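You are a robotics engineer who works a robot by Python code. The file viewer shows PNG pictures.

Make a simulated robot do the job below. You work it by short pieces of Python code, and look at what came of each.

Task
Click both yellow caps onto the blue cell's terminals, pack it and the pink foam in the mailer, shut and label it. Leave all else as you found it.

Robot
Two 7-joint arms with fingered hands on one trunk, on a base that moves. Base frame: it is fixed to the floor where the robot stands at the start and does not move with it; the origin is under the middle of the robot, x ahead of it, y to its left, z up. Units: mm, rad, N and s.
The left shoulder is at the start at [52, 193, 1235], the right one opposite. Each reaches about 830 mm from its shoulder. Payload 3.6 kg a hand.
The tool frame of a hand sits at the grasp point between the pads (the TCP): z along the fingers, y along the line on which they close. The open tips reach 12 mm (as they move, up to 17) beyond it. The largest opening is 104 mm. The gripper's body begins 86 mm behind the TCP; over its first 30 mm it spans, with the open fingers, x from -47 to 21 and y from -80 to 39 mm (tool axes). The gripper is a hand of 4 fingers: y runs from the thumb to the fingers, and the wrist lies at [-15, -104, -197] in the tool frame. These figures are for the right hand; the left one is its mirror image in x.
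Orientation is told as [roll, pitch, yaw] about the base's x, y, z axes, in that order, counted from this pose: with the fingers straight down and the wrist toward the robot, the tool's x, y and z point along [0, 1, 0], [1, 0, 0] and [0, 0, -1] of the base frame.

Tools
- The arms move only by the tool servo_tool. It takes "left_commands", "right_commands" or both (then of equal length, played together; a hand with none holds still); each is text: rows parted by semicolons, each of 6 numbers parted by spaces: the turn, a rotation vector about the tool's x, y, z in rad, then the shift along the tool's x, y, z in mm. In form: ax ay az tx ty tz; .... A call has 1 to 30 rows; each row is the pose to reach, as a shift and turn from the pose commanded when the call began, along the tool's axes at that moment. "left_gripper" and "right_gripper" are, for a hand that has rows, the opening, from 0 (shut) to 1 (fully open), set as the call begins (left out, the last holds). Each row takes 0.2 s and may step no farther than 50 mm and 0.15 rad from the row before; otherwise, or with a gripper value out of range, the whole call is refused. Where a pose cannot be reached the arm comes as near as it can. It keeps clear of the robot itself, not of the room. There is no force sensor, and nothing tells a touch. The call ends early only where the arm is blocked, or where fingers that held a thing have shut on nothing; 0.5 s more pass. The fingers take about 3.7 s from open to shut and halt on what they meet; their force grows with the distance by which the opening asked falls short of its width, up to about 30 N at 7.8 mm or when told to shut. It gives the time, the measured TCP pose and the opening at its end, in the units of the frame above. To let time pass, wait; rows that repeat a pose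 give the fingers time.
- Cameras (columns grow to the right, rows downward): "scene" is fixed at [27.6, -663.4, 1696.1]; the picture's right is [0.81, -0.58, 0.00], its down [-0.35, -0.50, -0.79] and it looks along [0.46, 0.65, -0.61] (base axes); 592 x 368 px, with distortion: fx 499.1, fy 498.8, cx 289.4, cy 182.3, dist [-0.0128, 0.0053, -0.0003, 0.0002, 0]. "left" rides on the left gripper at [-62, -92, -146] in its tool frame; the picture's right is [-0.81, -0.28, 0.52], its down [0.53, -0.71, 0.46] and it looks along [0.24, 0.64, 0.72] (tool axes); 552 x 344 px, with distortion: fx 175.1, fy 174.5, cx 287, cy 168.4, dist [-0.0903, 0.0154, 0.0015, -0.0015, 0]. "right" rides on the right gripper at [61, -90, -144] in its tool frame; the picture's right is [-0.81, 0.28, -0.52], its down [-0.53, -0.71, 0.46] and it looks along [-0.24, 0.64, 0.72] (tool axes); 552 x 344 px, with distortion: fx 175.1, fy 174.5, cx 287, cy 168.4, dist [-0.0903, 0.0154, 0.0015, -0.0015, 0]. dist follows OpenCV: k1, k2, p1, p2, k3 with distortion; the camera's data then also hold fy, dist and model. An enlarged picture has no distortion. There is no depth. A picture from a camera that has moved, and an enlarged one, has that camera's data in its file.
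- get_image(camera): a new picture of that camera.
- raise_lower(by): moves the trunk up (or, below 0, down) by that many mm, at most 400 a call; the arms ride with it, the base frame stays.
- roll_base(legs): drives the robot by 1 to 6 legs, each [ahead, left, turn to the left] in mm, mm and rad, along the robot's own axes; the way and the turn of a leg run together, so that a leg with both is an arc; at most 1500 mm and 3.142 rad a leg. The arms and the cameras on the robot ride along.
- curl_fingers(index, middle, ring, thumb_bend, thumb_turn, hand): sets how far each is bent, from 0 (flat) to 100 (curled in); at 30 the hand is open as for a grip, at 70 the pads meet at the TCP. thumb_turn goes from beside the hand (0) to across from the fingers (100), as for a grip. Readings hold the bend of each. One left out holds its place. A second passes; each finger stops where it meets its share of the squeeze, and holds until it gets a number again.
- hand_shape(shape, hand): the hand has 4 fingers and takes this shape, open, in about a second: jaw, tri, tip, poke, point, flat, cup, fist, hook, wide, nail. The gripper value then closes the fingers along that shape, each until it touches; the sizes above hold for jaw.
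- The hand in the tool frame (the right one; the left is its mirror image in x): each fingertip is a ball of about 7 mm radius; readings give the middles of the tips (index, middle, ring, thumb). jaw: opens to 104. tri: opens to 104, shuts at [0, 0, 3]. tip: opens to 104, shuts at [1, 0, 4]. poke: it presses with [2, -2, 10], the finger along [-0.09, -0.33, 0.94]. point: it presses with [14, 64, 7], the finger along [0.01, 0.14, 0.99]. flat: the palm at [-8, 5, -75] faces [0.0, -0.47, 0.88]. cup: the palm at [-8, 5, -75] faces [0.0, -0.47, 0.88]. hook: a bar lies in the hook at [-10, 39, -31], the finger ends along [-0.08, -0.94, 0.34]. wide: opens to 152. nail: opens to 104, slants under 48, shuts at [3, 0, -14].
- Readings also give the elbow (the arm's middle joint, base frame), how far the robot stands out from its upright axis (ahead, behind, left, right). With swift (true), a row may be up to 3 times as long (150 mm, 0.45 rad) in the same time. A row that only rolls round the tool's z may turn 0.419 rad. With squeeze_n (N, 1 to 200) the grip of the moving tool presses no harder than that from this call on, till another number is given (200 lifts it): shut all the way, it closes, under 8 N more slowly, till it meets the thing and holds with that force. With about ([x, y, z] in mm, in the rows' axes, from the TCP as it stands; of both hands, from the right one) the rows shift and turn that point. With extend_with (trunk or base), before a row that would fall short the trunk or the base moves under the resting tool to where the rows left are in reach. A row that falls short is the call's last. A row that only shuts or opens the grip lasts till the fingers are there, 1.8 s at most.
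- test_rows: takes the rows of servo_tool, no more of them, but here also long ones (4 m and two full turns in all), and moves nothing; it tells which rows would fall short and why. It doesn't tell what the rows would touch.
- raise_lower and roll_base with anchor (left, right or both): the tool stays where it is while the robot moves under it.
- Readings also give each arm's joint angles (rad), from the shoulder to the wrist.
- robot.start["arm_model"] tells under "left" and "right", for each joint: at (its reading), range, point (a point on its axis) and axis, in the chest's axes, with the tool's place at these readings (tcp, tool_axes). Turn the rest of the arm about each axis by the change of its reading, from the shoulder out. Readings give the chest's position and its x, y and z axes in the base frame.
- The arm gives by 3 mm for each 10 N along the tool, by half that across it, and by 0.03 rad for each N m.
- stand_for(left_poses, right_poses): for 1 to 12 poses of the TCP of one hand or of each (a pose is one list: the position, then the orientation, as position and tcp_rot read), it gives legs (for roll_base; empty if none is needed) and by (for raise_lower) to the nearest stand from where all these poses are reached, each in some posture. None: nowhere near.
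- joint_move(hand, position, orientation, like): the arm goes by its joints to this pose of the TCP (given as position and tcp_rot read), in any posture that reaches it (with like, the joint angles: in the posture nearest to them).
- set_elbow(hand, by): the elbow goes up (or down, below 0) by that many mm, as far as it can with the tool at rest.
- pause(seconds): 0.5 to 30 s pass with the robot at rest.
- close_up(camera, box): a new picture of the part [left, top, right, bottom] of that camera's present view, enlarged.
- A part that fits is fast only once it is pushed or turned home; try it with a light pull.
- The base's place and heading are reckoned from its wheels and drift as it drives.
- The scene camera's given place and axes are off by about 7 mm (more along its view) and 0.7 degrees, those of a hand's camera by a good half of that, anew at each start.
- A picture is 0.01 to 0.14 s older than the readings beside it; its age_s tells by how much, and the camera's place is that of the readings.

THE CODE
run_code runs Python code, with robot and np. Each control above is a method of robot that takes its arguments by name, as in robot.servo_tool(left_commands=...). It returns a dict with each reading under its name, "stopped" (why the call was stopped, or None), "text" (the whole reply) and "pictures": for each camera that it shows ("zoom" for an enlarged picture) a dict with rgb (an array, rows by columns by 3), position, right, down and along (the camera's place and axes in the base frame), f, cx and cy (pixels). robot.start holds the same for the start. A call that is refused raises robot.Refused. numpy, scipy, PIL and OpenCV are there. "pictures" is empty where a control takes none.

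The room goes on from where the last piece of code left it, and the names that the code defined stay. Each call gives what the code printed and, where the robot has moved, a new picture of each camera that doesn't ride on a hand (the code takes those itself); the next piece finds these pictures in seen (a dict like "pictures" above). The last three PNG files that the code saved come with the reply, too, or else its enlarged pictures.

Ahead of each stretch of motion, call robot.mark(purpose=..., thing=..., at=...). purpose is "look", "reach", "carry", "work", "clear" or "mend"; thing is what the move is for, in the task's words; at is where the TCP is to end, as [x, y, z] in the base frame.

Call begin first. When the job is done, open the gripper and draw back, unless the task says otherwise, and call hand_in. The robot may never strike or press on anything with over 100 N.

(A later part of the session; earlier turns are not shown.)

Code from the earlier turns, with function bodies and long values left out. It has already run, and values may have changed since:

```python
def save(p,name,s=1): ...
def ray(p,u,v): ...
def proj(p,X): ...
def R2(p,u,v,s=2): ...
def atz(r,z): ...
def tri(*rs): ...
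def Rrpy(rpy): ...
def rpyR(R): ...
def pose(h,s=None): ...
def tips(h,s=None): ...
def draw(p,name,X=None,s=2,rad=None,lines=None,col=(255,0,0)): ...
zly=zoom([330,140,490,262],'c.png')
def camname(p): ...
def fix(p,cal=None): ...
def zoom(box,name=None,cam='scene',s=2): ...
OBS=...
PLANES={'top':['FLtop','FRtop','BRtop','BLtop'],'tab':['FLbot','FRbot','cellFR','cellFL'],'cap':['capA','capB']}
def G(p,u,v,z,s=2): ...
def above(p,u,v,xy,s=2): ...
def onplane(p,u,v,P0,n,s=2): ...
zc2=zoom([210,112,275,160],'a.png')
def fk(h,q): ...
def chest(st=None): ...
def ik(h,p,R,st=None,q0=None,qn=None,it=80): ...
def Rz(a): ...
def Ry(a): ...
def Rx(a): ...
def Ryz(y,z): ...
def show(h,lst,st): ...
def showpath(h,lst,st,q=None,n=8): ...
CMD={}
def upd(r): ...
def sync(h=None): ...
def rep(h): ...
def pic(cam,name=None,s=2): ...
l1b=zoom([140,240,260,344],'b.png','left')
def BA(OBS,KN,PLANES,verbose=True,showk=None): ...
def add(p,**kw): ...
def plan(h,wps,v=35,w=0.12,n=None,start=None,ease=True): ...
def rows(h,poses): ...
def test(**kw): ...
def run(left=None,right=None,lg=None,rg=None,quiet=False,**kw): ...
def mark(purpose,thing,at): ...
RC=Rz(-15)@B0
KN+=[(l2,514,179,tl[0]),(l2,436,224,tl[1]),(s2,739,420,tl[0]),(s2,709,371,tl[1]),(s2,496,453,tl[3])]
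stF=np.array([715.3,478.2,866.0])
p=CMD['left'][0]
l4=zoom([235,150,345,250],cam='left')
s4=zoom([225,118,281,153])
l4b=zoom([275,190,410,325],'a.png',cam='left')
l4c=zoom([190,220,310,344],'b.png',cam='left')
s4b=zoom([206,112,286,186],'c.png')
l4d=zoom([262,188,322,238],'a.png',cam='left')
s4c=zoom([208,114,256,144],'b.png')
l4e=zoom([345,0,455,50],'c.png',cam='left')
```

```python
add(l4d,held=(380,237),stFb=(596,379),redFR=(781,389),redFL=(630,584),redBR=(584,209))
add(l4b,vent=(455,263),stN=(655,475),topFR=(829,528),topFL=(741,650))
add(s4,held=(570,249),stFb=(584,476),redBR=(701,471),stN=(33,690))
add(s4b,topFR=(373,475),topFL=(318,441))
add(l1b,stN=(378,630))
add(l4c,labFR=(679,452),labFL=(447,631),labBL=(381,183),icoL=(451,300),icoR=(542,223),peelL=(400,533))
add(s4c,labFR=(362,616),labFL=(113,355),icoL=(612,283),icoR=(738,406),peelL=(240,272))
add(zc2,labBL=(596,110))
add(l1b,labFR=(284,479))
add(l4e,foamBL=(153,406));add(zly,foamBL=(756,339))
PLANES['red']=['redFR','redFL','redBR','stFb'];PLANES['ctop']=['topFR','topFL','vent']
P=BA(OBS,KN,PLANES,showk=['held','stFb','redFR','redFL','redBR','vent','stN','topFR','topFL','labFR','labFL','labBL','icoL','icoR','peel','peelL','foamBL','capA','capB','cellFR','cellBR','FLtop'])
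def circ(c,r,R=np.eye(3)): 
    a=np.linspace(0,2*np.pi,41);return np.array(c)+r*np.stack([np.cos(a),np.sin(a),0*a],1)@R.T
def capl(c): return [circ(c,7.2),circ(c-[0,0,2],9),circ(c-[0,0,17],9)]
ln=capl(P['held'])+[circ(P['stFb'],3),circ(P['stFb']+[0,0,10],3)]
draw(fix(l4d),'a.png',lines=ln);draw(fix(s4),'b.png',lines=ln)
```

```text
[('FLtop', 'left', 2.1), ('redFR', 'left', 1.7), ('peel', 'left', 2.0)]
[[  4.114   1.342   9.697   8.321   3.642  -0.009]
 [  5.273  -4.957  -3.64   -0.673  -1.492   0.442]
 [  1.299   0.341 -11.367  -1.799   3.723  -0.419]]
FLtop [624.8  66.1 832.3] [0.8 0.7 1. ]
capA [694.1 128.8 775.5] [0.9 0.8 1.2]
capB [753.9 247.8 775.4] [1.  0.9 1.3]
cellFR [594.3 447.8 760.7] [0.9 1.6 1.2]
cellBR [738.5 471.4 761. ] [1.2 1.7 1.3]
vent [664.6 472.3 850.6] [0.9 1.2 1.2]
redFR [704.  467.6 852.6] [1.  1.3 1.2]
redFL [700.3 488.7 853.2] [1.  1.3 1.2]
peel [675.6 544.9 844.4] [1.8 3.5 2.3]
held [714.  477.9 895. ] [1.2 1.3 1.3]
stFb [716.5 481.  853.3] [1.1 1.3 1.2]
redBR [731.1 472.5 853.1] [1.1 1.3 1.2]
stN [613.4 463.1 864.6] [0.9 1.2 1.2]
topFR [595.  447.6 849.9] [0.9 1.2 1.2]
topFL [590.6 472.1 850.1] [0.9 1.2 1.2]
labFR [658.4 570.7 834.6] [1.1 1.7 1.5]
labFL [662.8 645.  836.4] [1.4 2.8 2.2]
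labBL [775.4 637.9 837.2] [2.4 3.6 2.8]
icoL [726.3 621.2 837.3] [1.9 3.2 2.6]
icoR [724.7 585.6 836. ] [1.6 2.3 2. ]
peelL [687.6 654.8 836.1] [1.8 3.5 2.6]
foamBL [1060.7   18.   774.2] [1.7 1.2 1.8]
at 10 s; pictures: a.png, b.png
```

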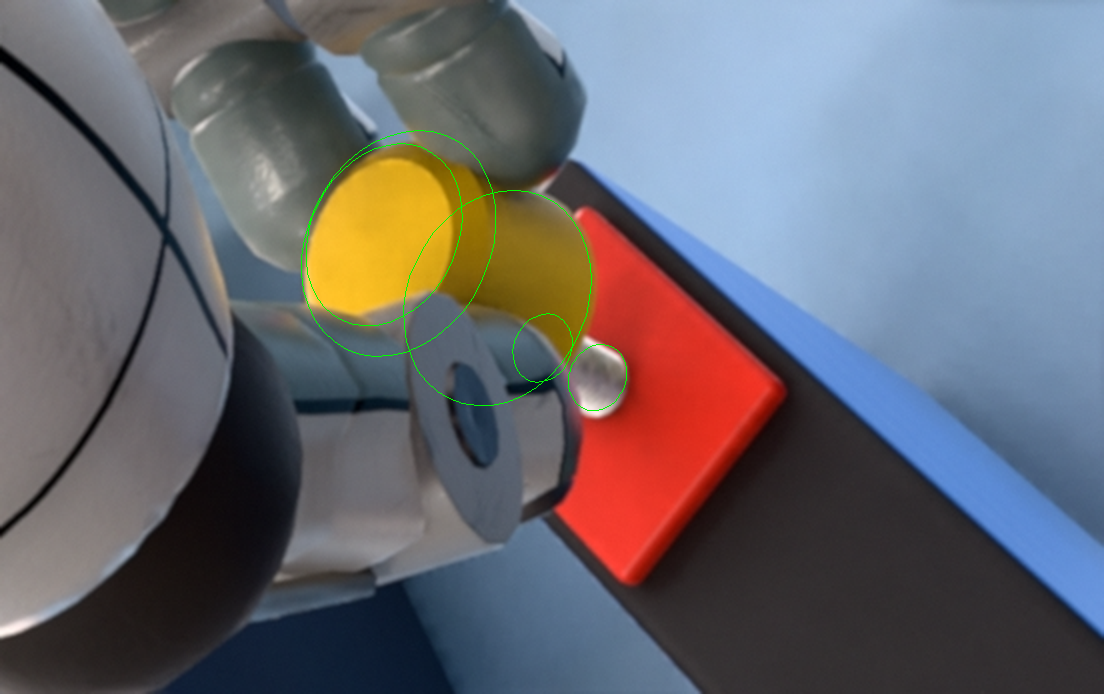

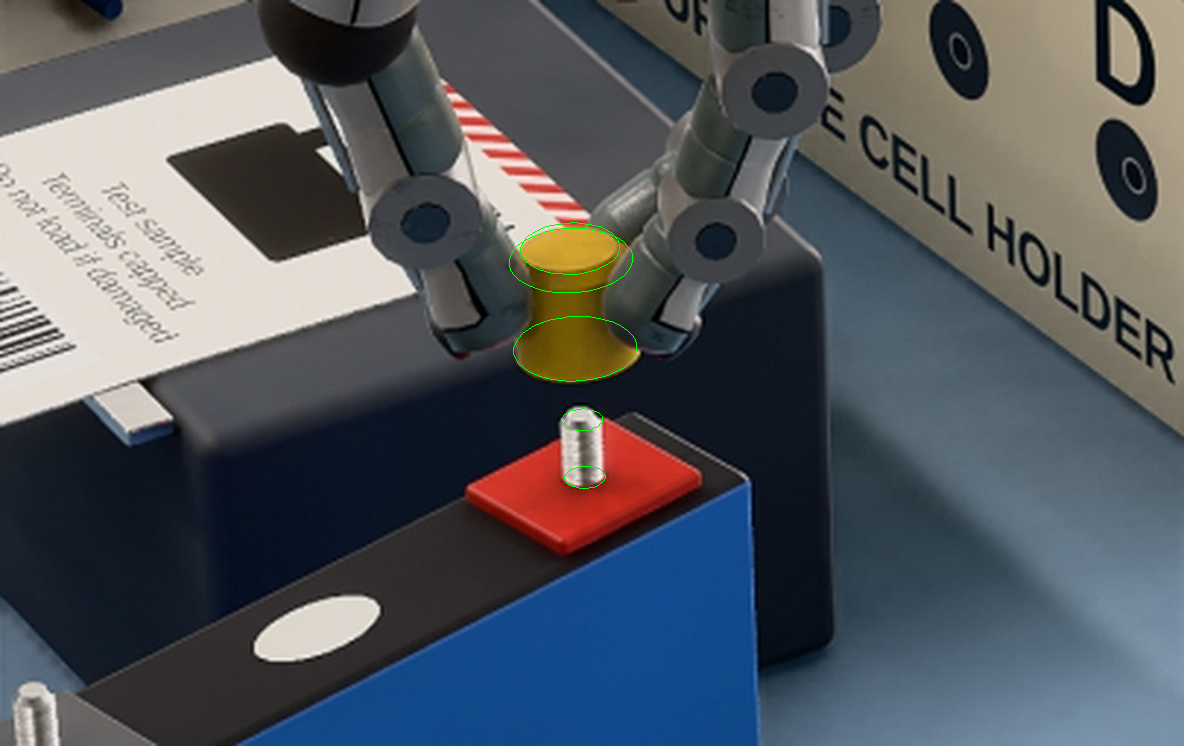

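```python
print(G(l4d,380,237,895.0),G(l4d,596,379,853.3),G(s4,570,249,895),G(s4,584,476,853.3))
p=CMD['left'][0]
run(left=plan('left',[(p+[2.4,2.9,-11.3],RC)],v=6))
dp=pose('left')[0]-np.array([713.2,477.9,893.6]);print(dp)
l5=zoom([262,188,322,238],cam='left');s5=zoom([225,118,281,153])
ideal=np.r_[P['stFb'][:2],895+dp[2]]
ln=capl(ideal)+[circ(P['stFb'],3)]
draw(fix(l5),'a.png',[P[k] for k in('redFR','redFL','redBR')],lines=ln);draw(fix(s5),'b.png',lines=ln)
```

```text
[713.953 478.182 895.   ] [716.472 481.193 853.3  ] [713.904 477.743 895.   ] [716.553 481.414 853.3  ]
{"left joints allow a turn about the tool's z of": [0.698, -2.269]}
left pos [716.2 480.  881.8] rpy [ -0.1   0.2 -14.9] dev [-0.9 -0.6  0.1] [-0.1  0.2  0.1] gap 10.3 q [0.895, 0.689, -0.049, 1.227, 0.911, -1.208, -0.466] stop None t 10.6
   tips [[-9.0, 8.8, 2.7], [8.7, 11.8, 3.6], [25.2, -4.0, -66.3], [0.1, -13.1, 3.8]] bend [69.0, 67.0, 100.0, 65.0, 100.0] elb [340.2, 452.1, 1037.4]
[  3.    2.1 -11.8]
at 11 s; pictures: scene, a.png, b.png
```

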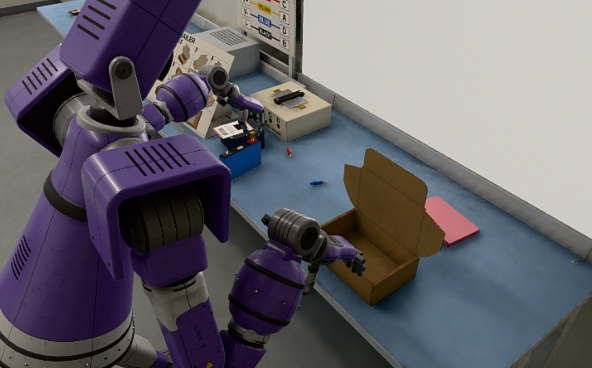

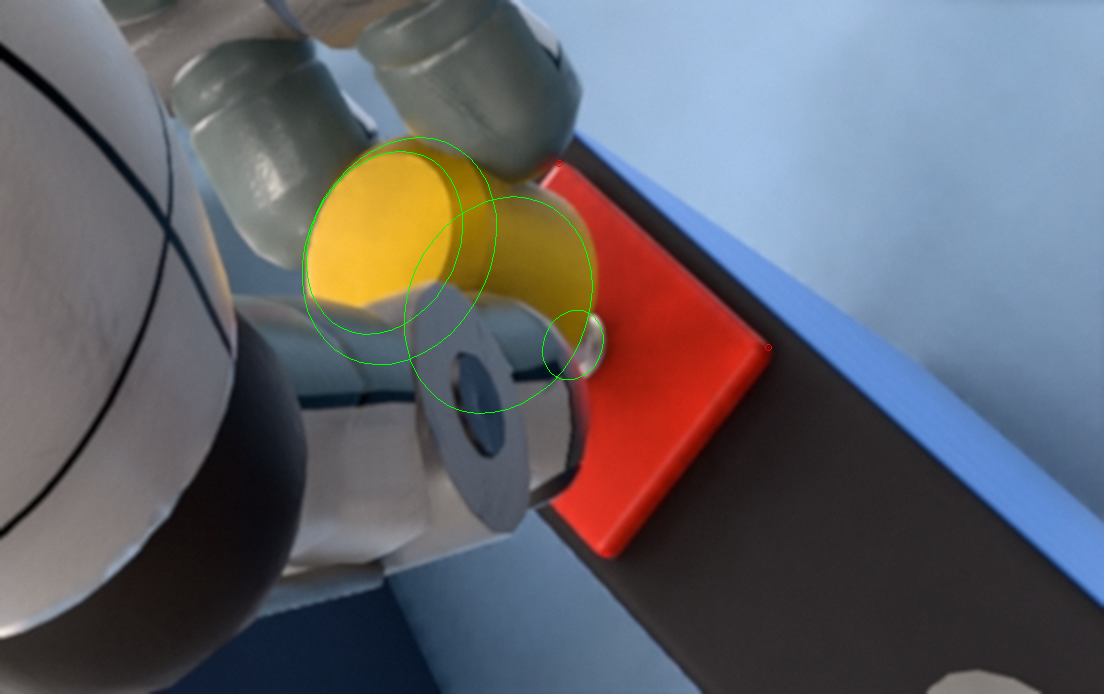

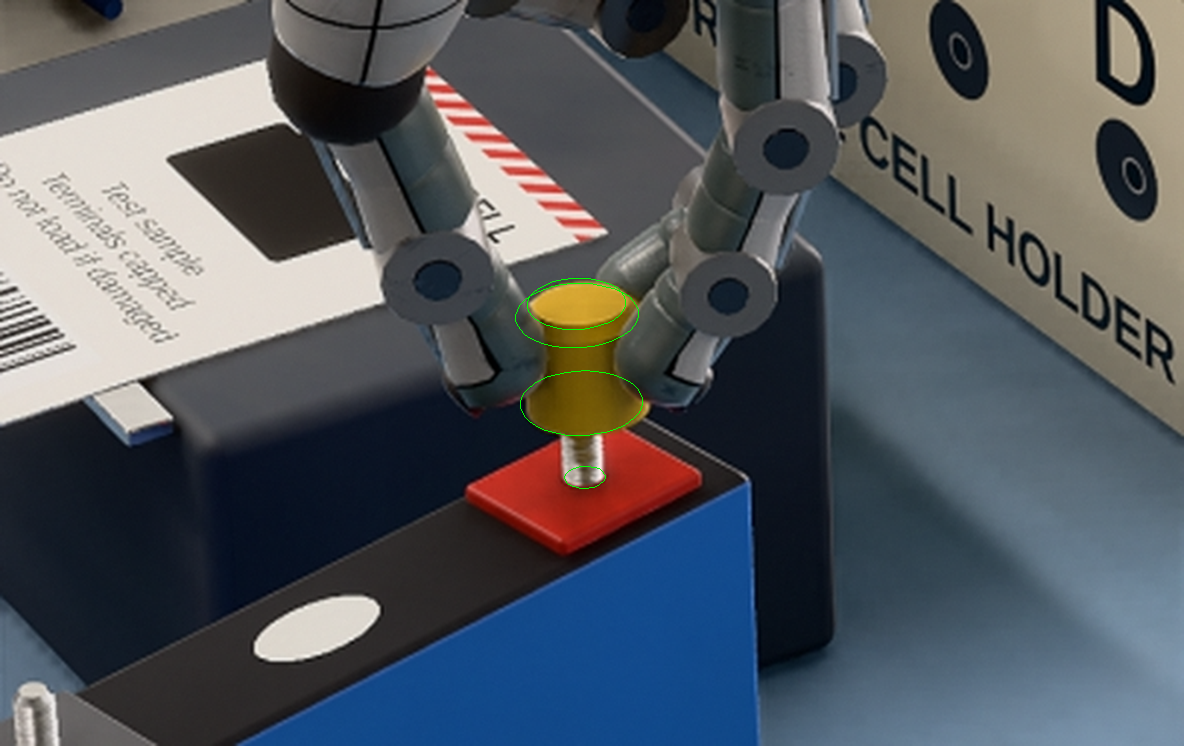

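```python
p=CMD['left'][0]+[-0.6,0.5,0]
mark('work','yellow cap',p+[0,0,-16])
run(left=[(p+[0,0,-z],RC) for z in (1,4,7,10,13,16)])
l5=zoom([262,188,322,238],cam='left');s5=zoom([225,118,281,153])
ln=capl(P['stFb']+[0,0,17])
draw(fix(l5),'a.png',[P[k] for k in('redFR','redFL','redBR')],lines=ln);draw(fix(s5),'b.png',lines=ln)
```

```text
{"left joints allow a turn about the tool's z of": [0.698, -2.269]}
left pos [716.  480.8 870.4] rpy [  0.1  -0.2 -14.8] dev [-0.5 -0.3  4.7] [ 0.  -0.2  0.2] gap 10.5 q [0.885, 0.677, -0.049, 1.203, 0.911, -1.175, -0.487] stop None t 12.3
   tips [[-9.6, 8.2, 3.6], [9.2, 11.3, 2.2], [25.2, -4.0, -66.3], [-1.0, -14.1, 3.0]] bend [70.0, 68.0, 100.0, 65.0, 100.0] elb [340.2, 447.4, 1036.5]
at 12 s; pictures: scene, a.png, b.png
```

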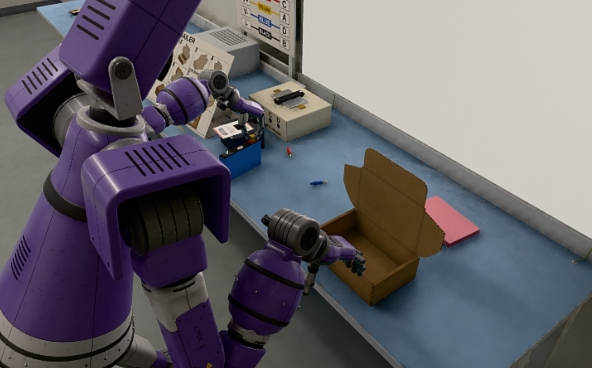

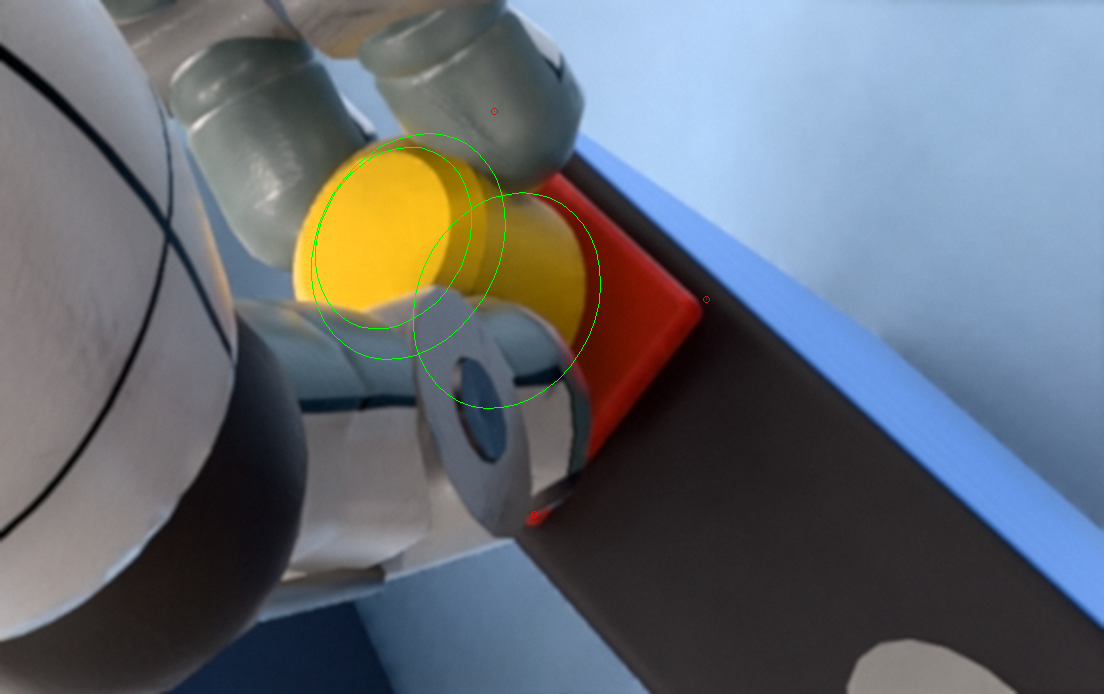

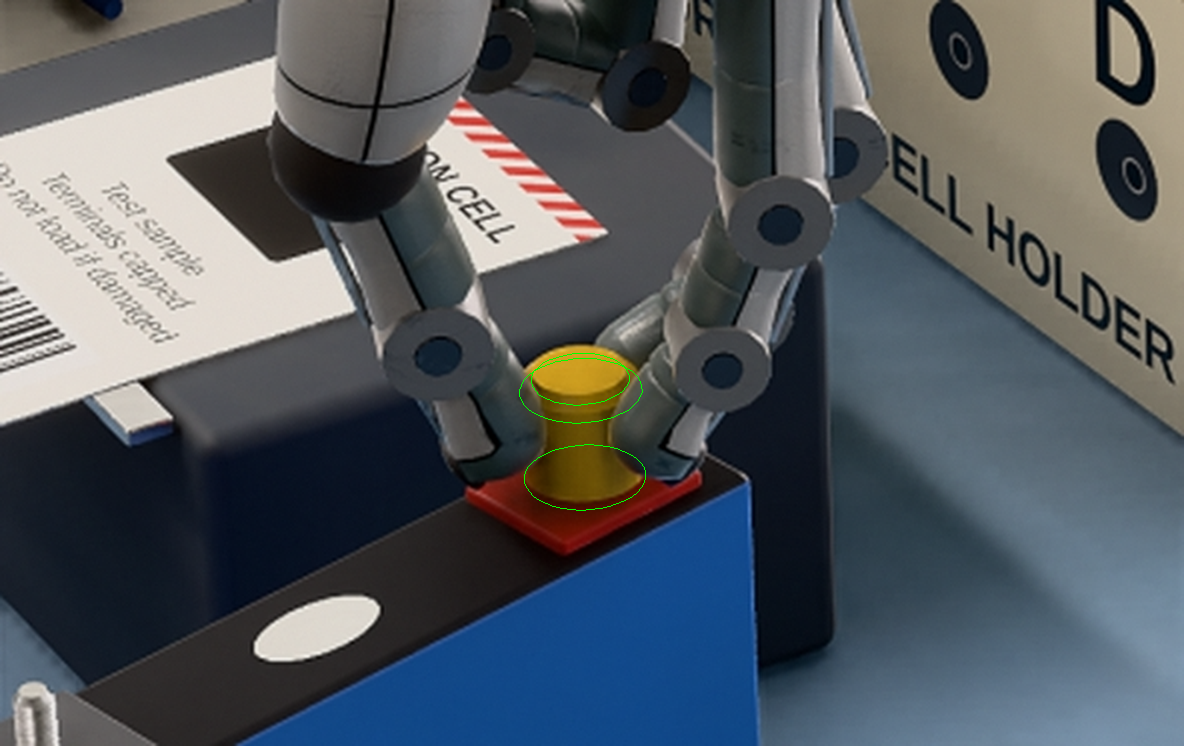

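```python
p=CMD['left'][0]
run(left=[(p+[0,0,-z],RC) for z in (1,2.5,4)],lg=0,squeeze_n=30)
l5=zoom([262,188,322,238],cam='left');s5=zoom([225,118,281,153])
draw(fix(l5),'a.png',[P[k] for k in('redFR','redFL','redBR')],lines=ln);draw(fix(s5),'b.png',lines=ln)
```

```text
{"left joints allow a turn about the tool's z of": [0.698, -2.269]}
left pos [714.8 479.9 864.5] rpy [  0.1  -0.2 -15. ] dev [-1.7 -1.2  2.8] [-0.  -0.2  0. ] gap 9.5 q [0.881, 0.675, -0.049, 1.196, 0.913, -1.168, -0.494] stop None t 13.4
   tips [[-8.0, 3.8, 0.5], [10.0, 12.4, 1.7], [25.2, -4.0, -66.3], [-0.9, -12.4, 2.3]] bend [72.0, 68.0, 100.0, 65.0, 100.0] elb [341.2, 450.2, 1033.9]
at 13 s; pictures: scene, a.png, b.png
```

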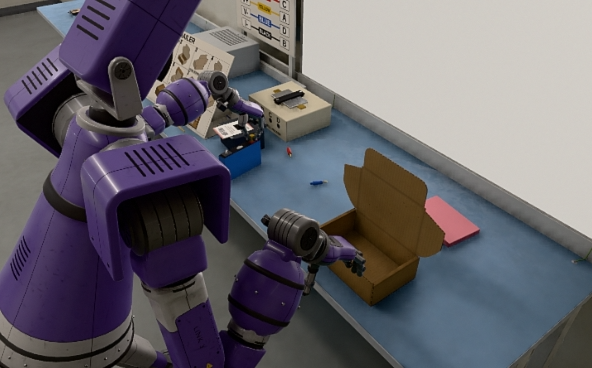

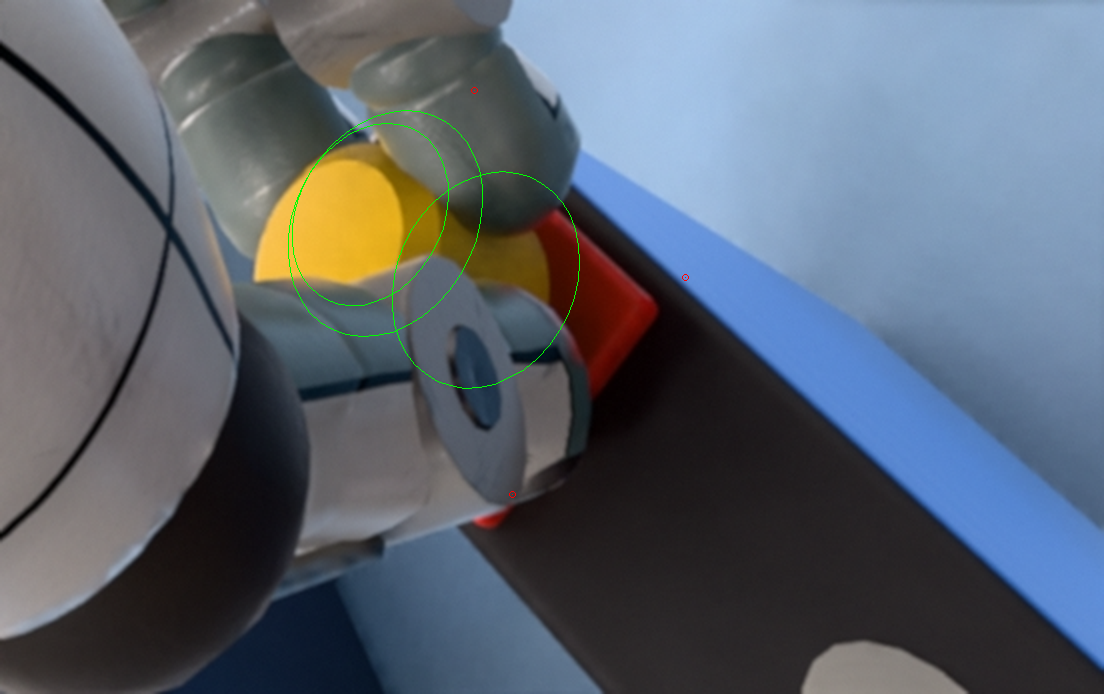

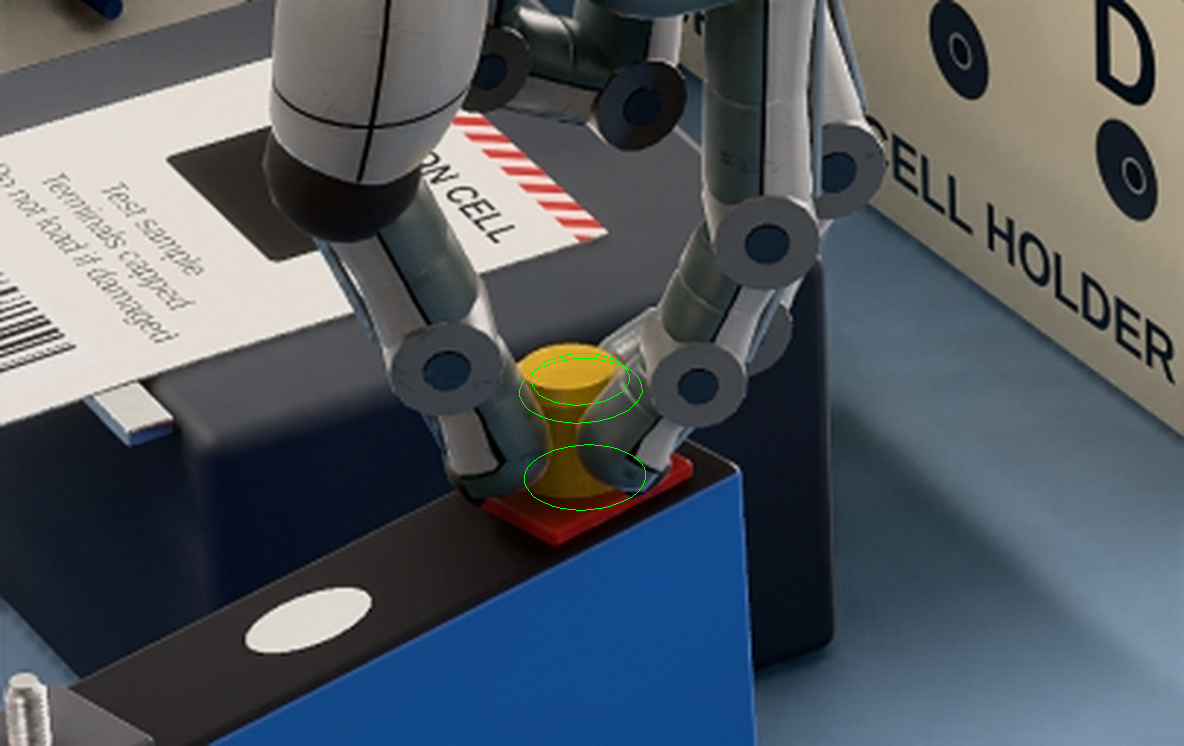

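```python
p=CMD['left'][0]
run(left=[(p+[0,0,z],RC) for z in (1.5,3,4.5,6,8)],lg=0,squeeze_n=3)
l5=zoom([262,188,322,238],cam='left');s5=zoom([225,118,281,153])
draw(fix(l5),'a.png',[P[k] for k in('redFR','redFL','redBR')],lines=ln);draw(fix(s5),'b.png',lines=ln)
```

```text
{"left joints allow a turn about the tool's z of": [0.698, -2.269]}
left pos [714.3 481.4 870.4] rpy [  0.1   0.1 -15. ] dev [-2.2  0.3  0.7] [0.1 0.  0. ] gap 10.7 q [0.88, 0.681, -0.047, 1.208, 0.913, -1.18, -0.485] stop None t 14.8
   tips [[-8.7, 11.6, 4.0], [9.4, 14.3, 4.5], [24.4, -5.0, -62.8], [-1.1, -14.8, 3.2]] bend [67.0, 65.0, 100.0, 65.0, 100.0] elb [337.2, 449.7, 1034.9]
at 15 s; pictures: scene, a.png, b.png
```

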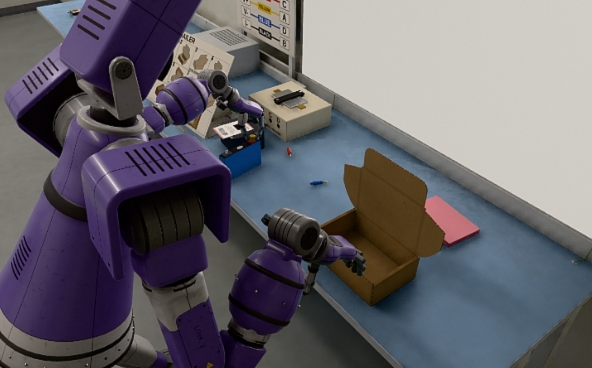

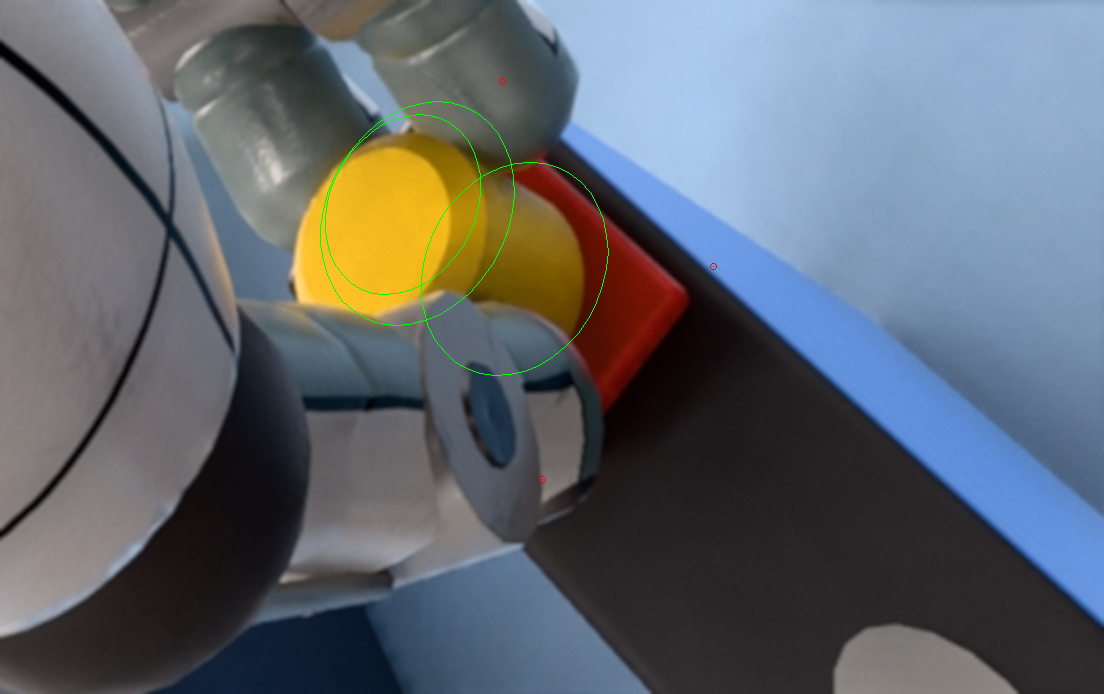

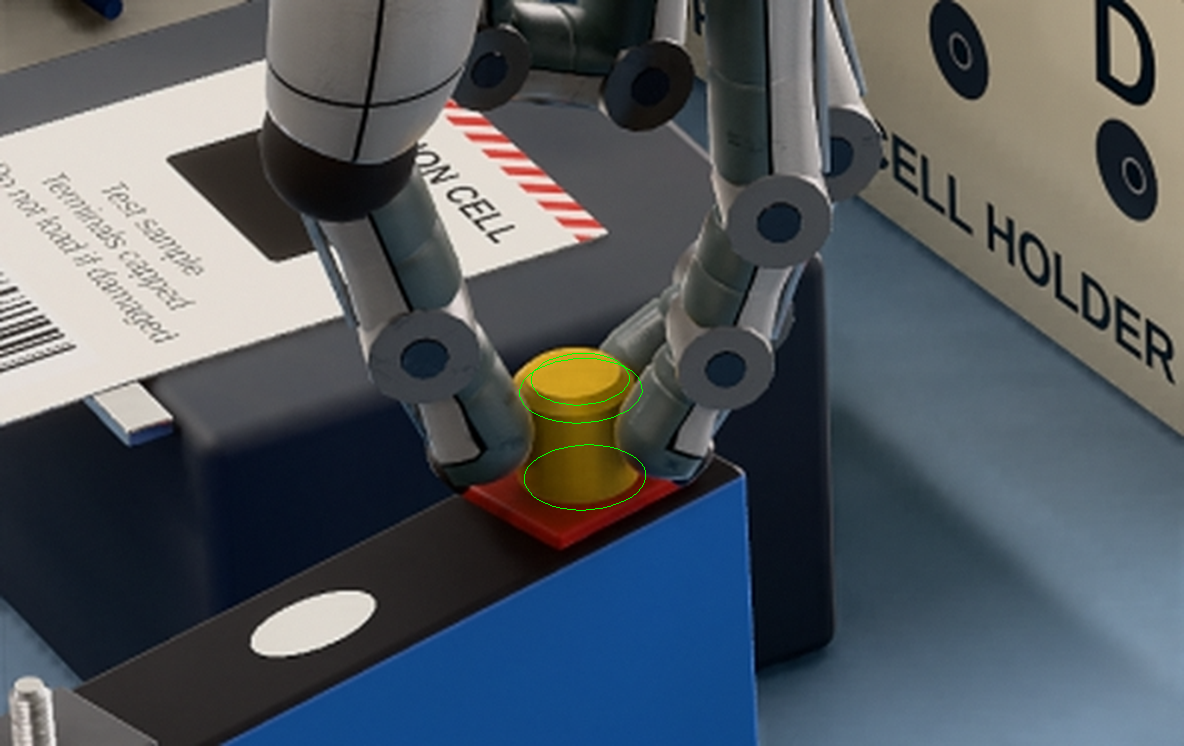

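```python
p=CMD['left'][0]
run(left=[(p+[0.5,-0.3,z],RC) for z in (2,4)])
l5=zoom([262,188,322,238],cam='left');s5=zoom([225,118,281,153])
draw(fix(l5),'a.png',[P[k] for k in('redFR','redFL','redBR')],lines=ln);draw(fix(s5),'b.png',lines=ln)
```

```text
{"left joints allow a turn about the tool's z of": [0.698, -2.269]}
left pos [715.1 481.9 872.9] rpy [  0.1   0.1 -15. ] dev [-1.9  1.1 -0.8] [0.1 0.  0. ] gap 10.9 q [0.888, 0.684, -0.049, 1.211, 0.913, -1.189, -0.48] stop None t 15.7
   tips [[-8.7, 11.6, 4.0], [9.3, 12.5, 4.5], [25.1, -5.2, -60.3], [0.2, -15.1, 2.7]] bend [67.0, 66.0, 99.0, 65.0, 100.0] elb [339.4, 453.1, 1039.4]
at 16 s; pictures: scene, a.png, b.png
```

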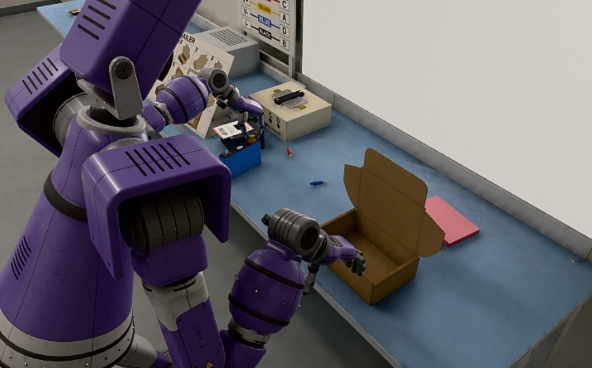

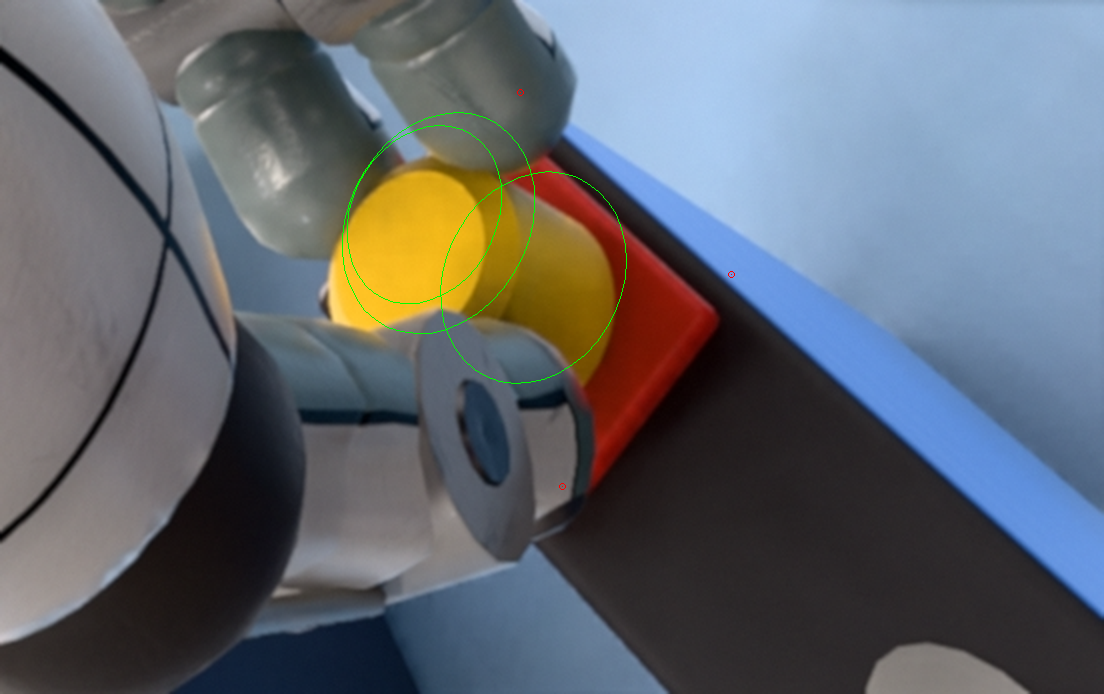

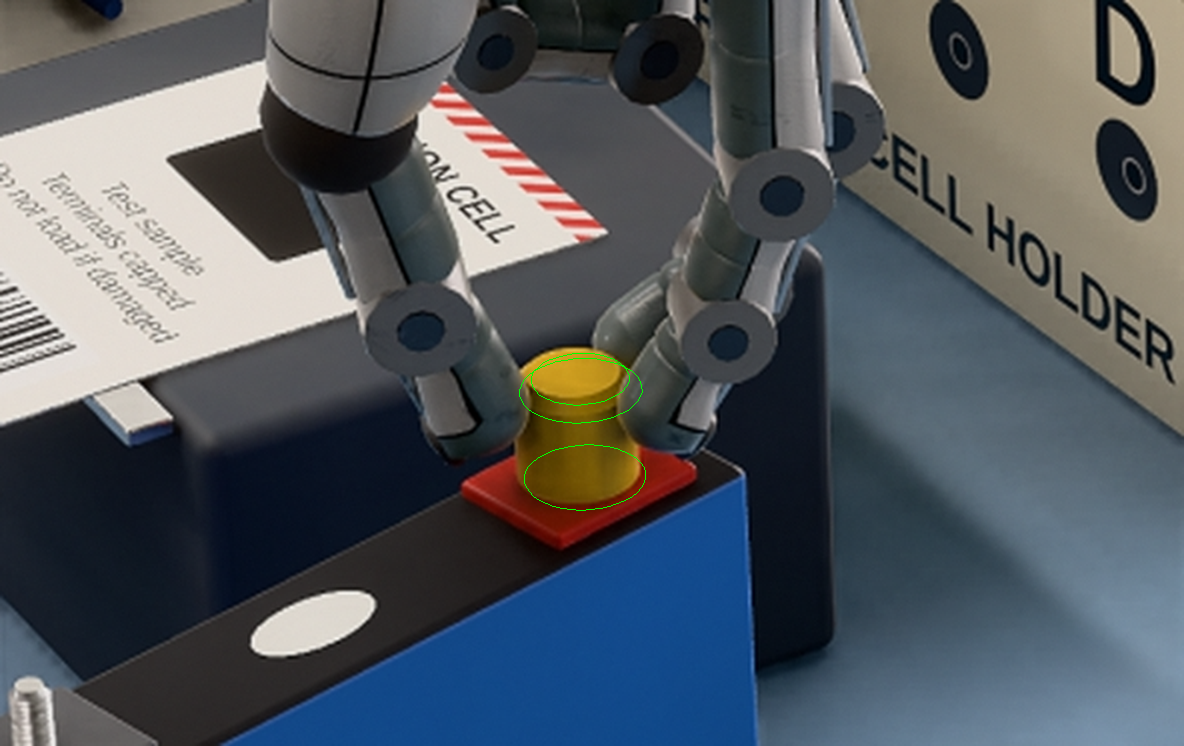

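```python
p=CMD['left'][0]
gA=np.r_[P['capA'][:2]+[0.3,-0.8],775.0]-RC@[0.6,0.5,0]
mark('reach','yellow cap',gA)
ps=[(p+[0,0,2],RC),(p+[0,0,6],RC)]
ps+=plan('left',[(p+[0,-6,28],RC),([703,380,890],RC),(gA+[0,25,62],RC),(gA+[0,0,20],RC)],start=ps[-1])
run(left=ps,lg=0.3,squeeze_n=20)
l6=zoom([235,160,345,250],cam='left');draw(fix(l6),'a.png',np.r_[tips('left'),[np.r_[P['capA'][:2],776.5]]],rad=7)
```

```text
{"left joints allow a turn about the tool's z of": [1.571, -1.92]}
left pos [692.4 128.1 794.9] rpy [  0.1   0.1 -15. ] dev [-1.3  0.5 -0.1] [0.1 0.  0. ] gap 30.6 q [0.782, 0.202, -0.534, 1.518, 0.208, -1.148, 0.281] stop None t 19.2
   tips [[-8.4, 21.5, 3.7], [7.5, 23.3, 4.0], [24.8, -6.5, -56.2], [0.0, -24.5, 2.7]] bend [58.0, 58.0, 95.0, 58.0, 100.0] elb [340.1, 306.3, 961.9]
at 19 s; pictures: scene, a.png
```

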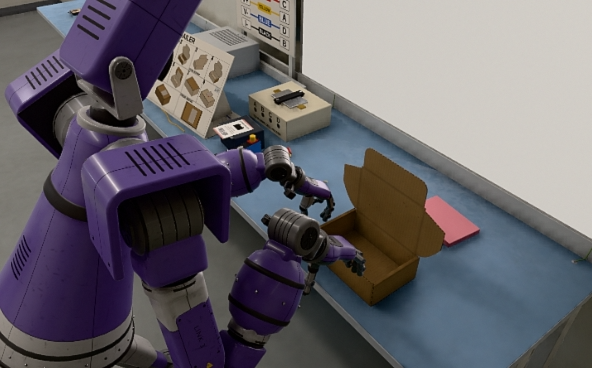

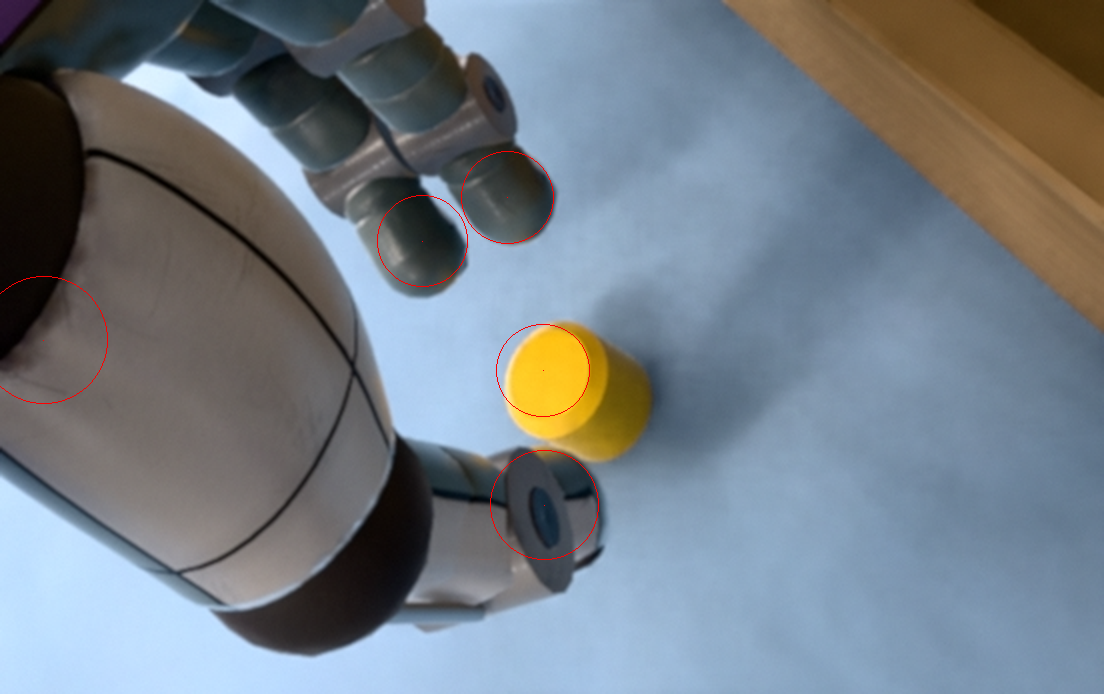

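```python
p,R=pose('left');c=G(l6,550,376,776.0);ct=R.T@(c-p);print('cap in tool',ct)
tgt=CMD['left'][0]+R@(ct-[0.6,0.5,0]);tgt[2]=775.0;print(tgt)
run(left=plan('left',[(tgt,RC)],v=12),lg=0.26,quiet=True)
run(left=[CMD['left']],lg=0.0,squeeze_n=20)
stN=P['stN']+[-0.2,1.2,0]
mark('carry','yellow cap',stN+[0,0,4])
p=CMD['left'][0]
run(left=plan('left',[(p+[-3,8,45],RC),([650,320,895],RC),(stN+[0.5,-0.3,23],RC)]))
l7=zoom([262,188,322,238],'a.png',cam='left');s7=zoom([202,130,258,165],'b.png')
```

```text
cap in tool [ 0.52   0.304 18.901]
[693.498 127.61  775.   ]
{"left joints allow a turn about the tool's z of": [1.571, -1.92]}
{"left joints allow a turn about the tool's z of": [1.571, -1.92]}
left pos [694.2 129.1 775. ] rpy [  0.1   0.1 -15. ] dev [0.7 1.5 0. ] [0.1 0.  0. ] gap 9.5 q [0.801, 0.234, -0.604, 1.457, 0.225, -1.073, 0.333] stop None t 21.8
   tips [[-8.2, 11.3, 4.0], [10.9, 11.6, 2.1], [24.8, -7.2, -60.5], [0.0, -12.2, 2.5]] bend [67.0, 67.0, 98.0, 66.0, 100.0] elb [347.9, 310.3, 963.2]
{"left joints allow a turn about the tool's z of": [2.618, -4.014]}
left pos [614.4 465.2 888.5] rpy [  0.   -0.1 -15. ] dev [0.7 1.2 0.9] [-0.  -0.1  0. ] gap 8.3 q [0.401, 0.941, 0.068, 1.728, 1.072, -1.108, -0.19] stop None t 24.9
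   tips [[-7.7, 8.1, 3.1], [10.2, 12.2, 3.8], [24.8, -4.8, -66.0], [0.0, -12.2, 2.5]] bend [69.0, 66.0, 100.0, 66.0, 100.0] elb [229.7, 510.3, 1056.7]
at 25 s; pictures: scene, a.png, b.png
```

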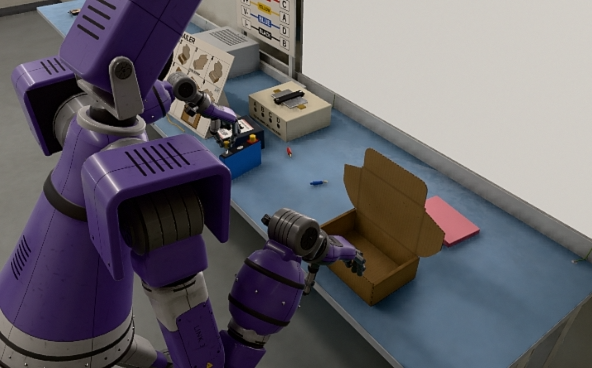

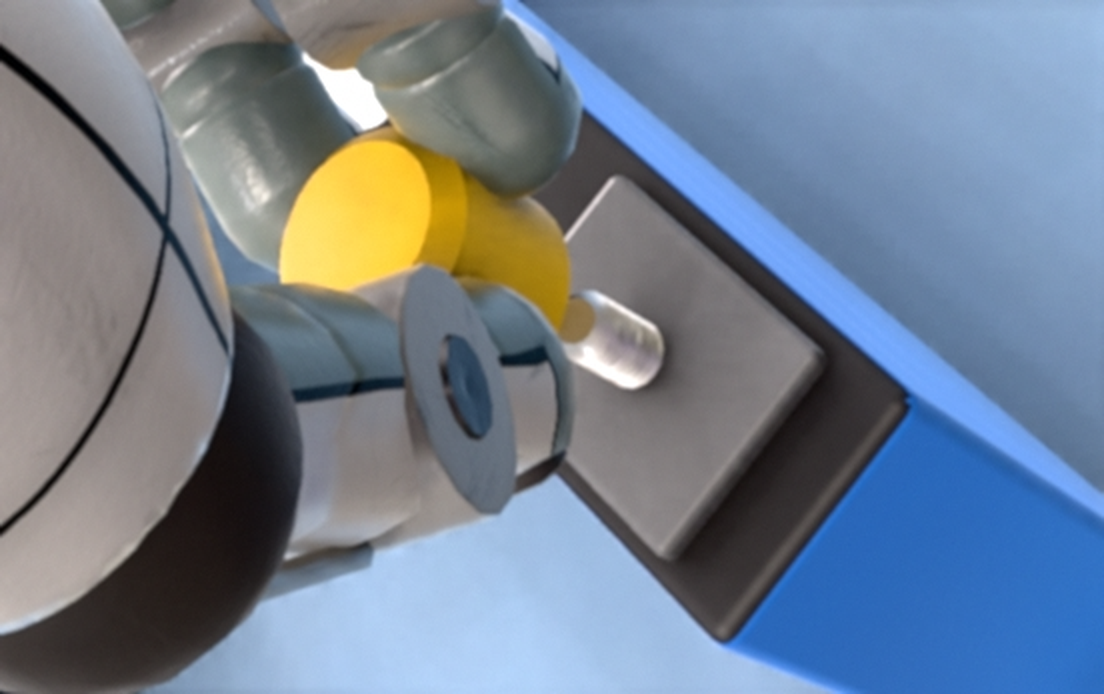

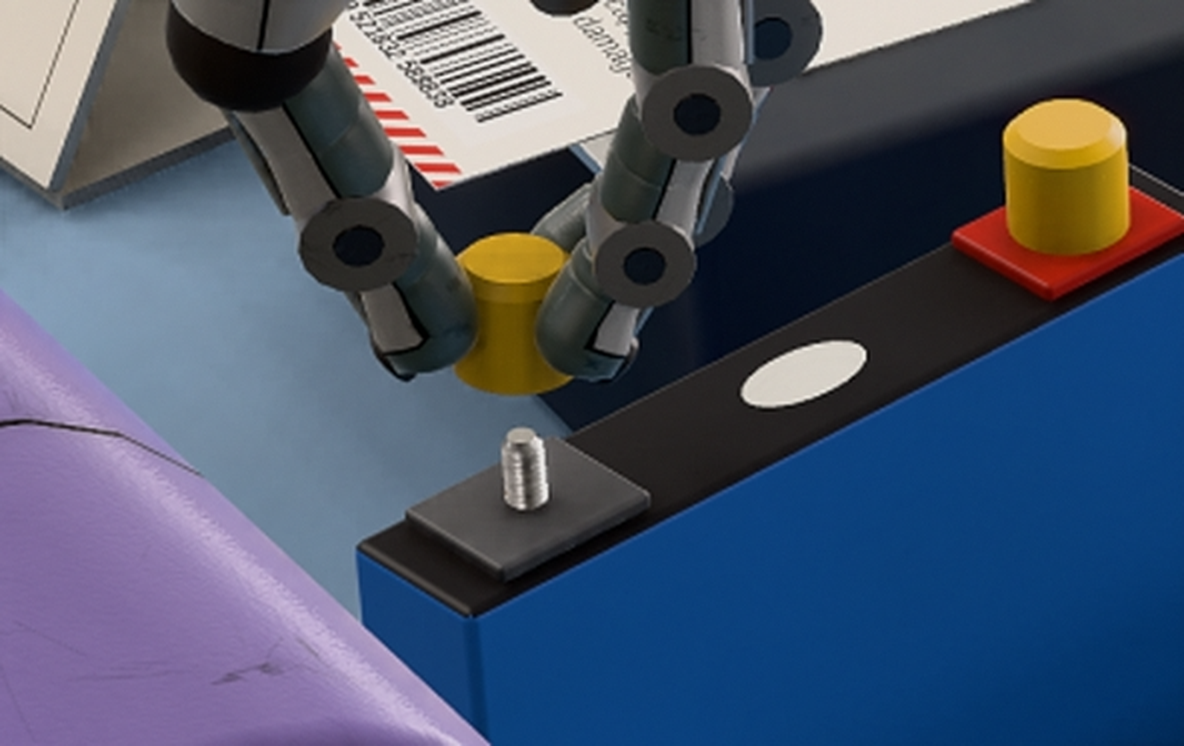

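```python
def T(*a): return tri(*[R2(fix(p),u,v) for p,u,v in a])
h,e=T((l7,357,222),(s7,511,257));print(h,e)
sb,e=T((l7,633,353),(s7,527,499));print(sb,e)
st,e=T((l7,574,319),(s7,522,436));print(st,e)
print(G(l7,357,222,890),G(l7,633,353,853.3),G(l7,574,319,864.6));print(G(s7,511,257,890),G(s7,527,499,853.3),G(s7,522,436,864.6))
ln=capl(h)+[circ(sb,3)]
draw(fix(l7),'a.png',lines=ln);draw(fix(s7),'b.png',lines=ln)
```

```text
[617.223 468.342 890.998] [0.2, 0.2]
[614.864 465.612 852.341] [0.0, 0.0]
[614.92  465.561 863.093] [0.0, 0.0]
[618.17  468.694 890.   ] [614.306 465.384 853.3  ] [613.983 465.182 864.6  ]
[617.757 469.616 890.   ] [614.201 464.322 853.3  ] [613.869 463.511 864.6  ]
at 25 s; pictures: a.png, b.png
```

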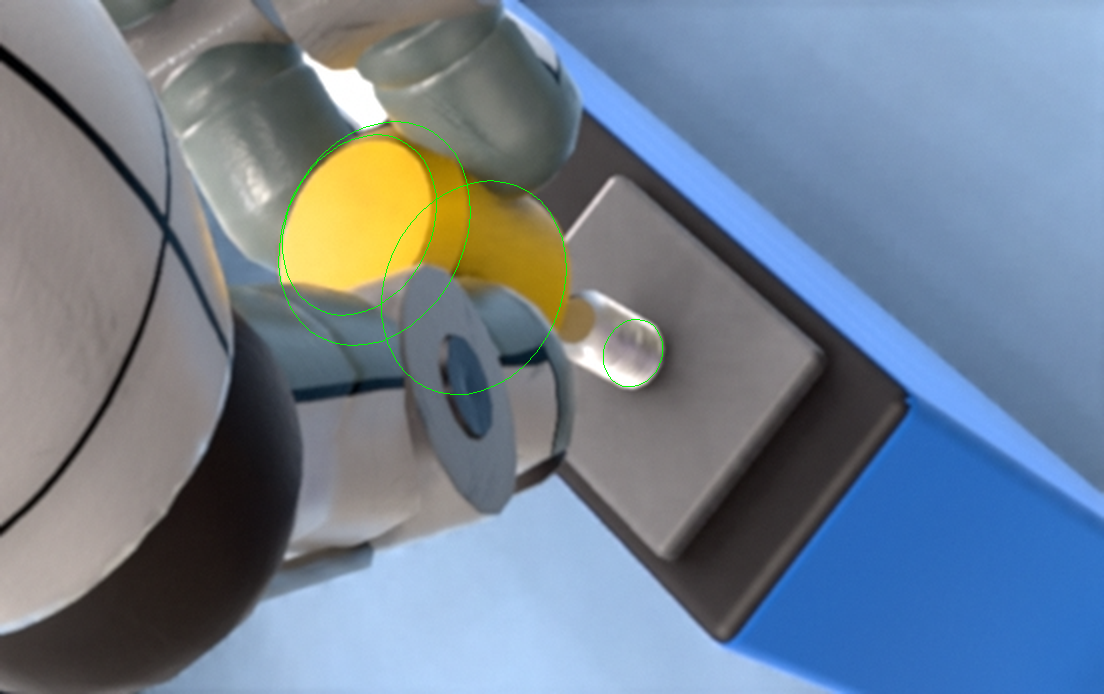

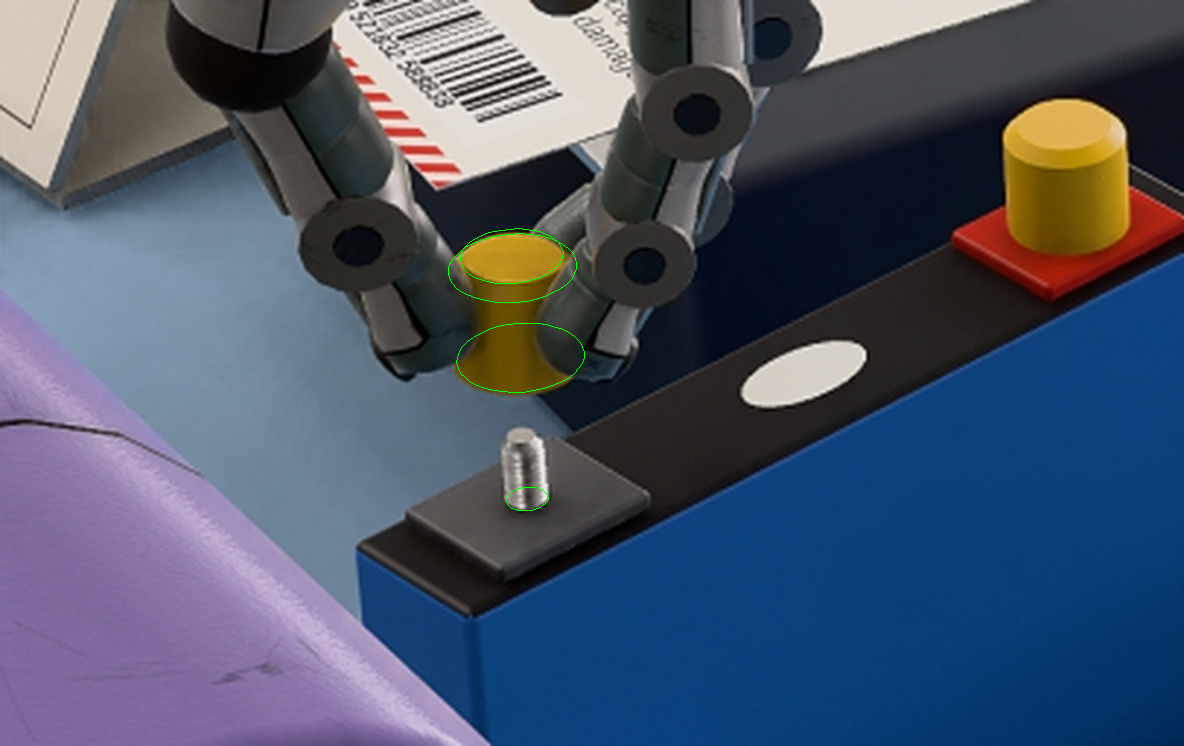

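```python
p=CMD['left'][0];p7=pose('left')[0]
run(left=plan('left',[(p+[-2.3,-2.7,-8.8],RC)],v=5))
dp=pose('left')[0]-p7;print(dp)
l8=zoom([262,188,322,238],cam='left');s8=zoom([202,130,258,165])
ln=capl(np.r_[sb[:2],h[2]-8.8])+[circ(sb,3)]
draw(fix(l8),'a.png',lines=ln);draw(fix(s8),'b.png',lines=ln)
```

```text
{"left joints allow a turn about the tool's z of": [2.793, -4.014]}
left pos [611.5 460.5 879.6] rpy [  0.1   0.1 -15. ] dev [ 0.1 -0.8  0.8] [0.1 0.  0. ] gap 8.4 q [0.382, 0.927, 0.063, 1.733, 1.054, -1.091, -0.187] stop None t 26.0
   tips [[-8.0, 7.4, 4.1], [7.2, 13.8, 3.8], [24.8, -4.8, -66.0], [2.5, -12.9, 1.1]] bend [70.0, 66.0, 100.0, 65.0, 100.0] elb [227.4, 506.3, 1053.3]
[-2.9 -4.7 -8.9]
at 26 s; pictures: scene, a.png, b.png
```

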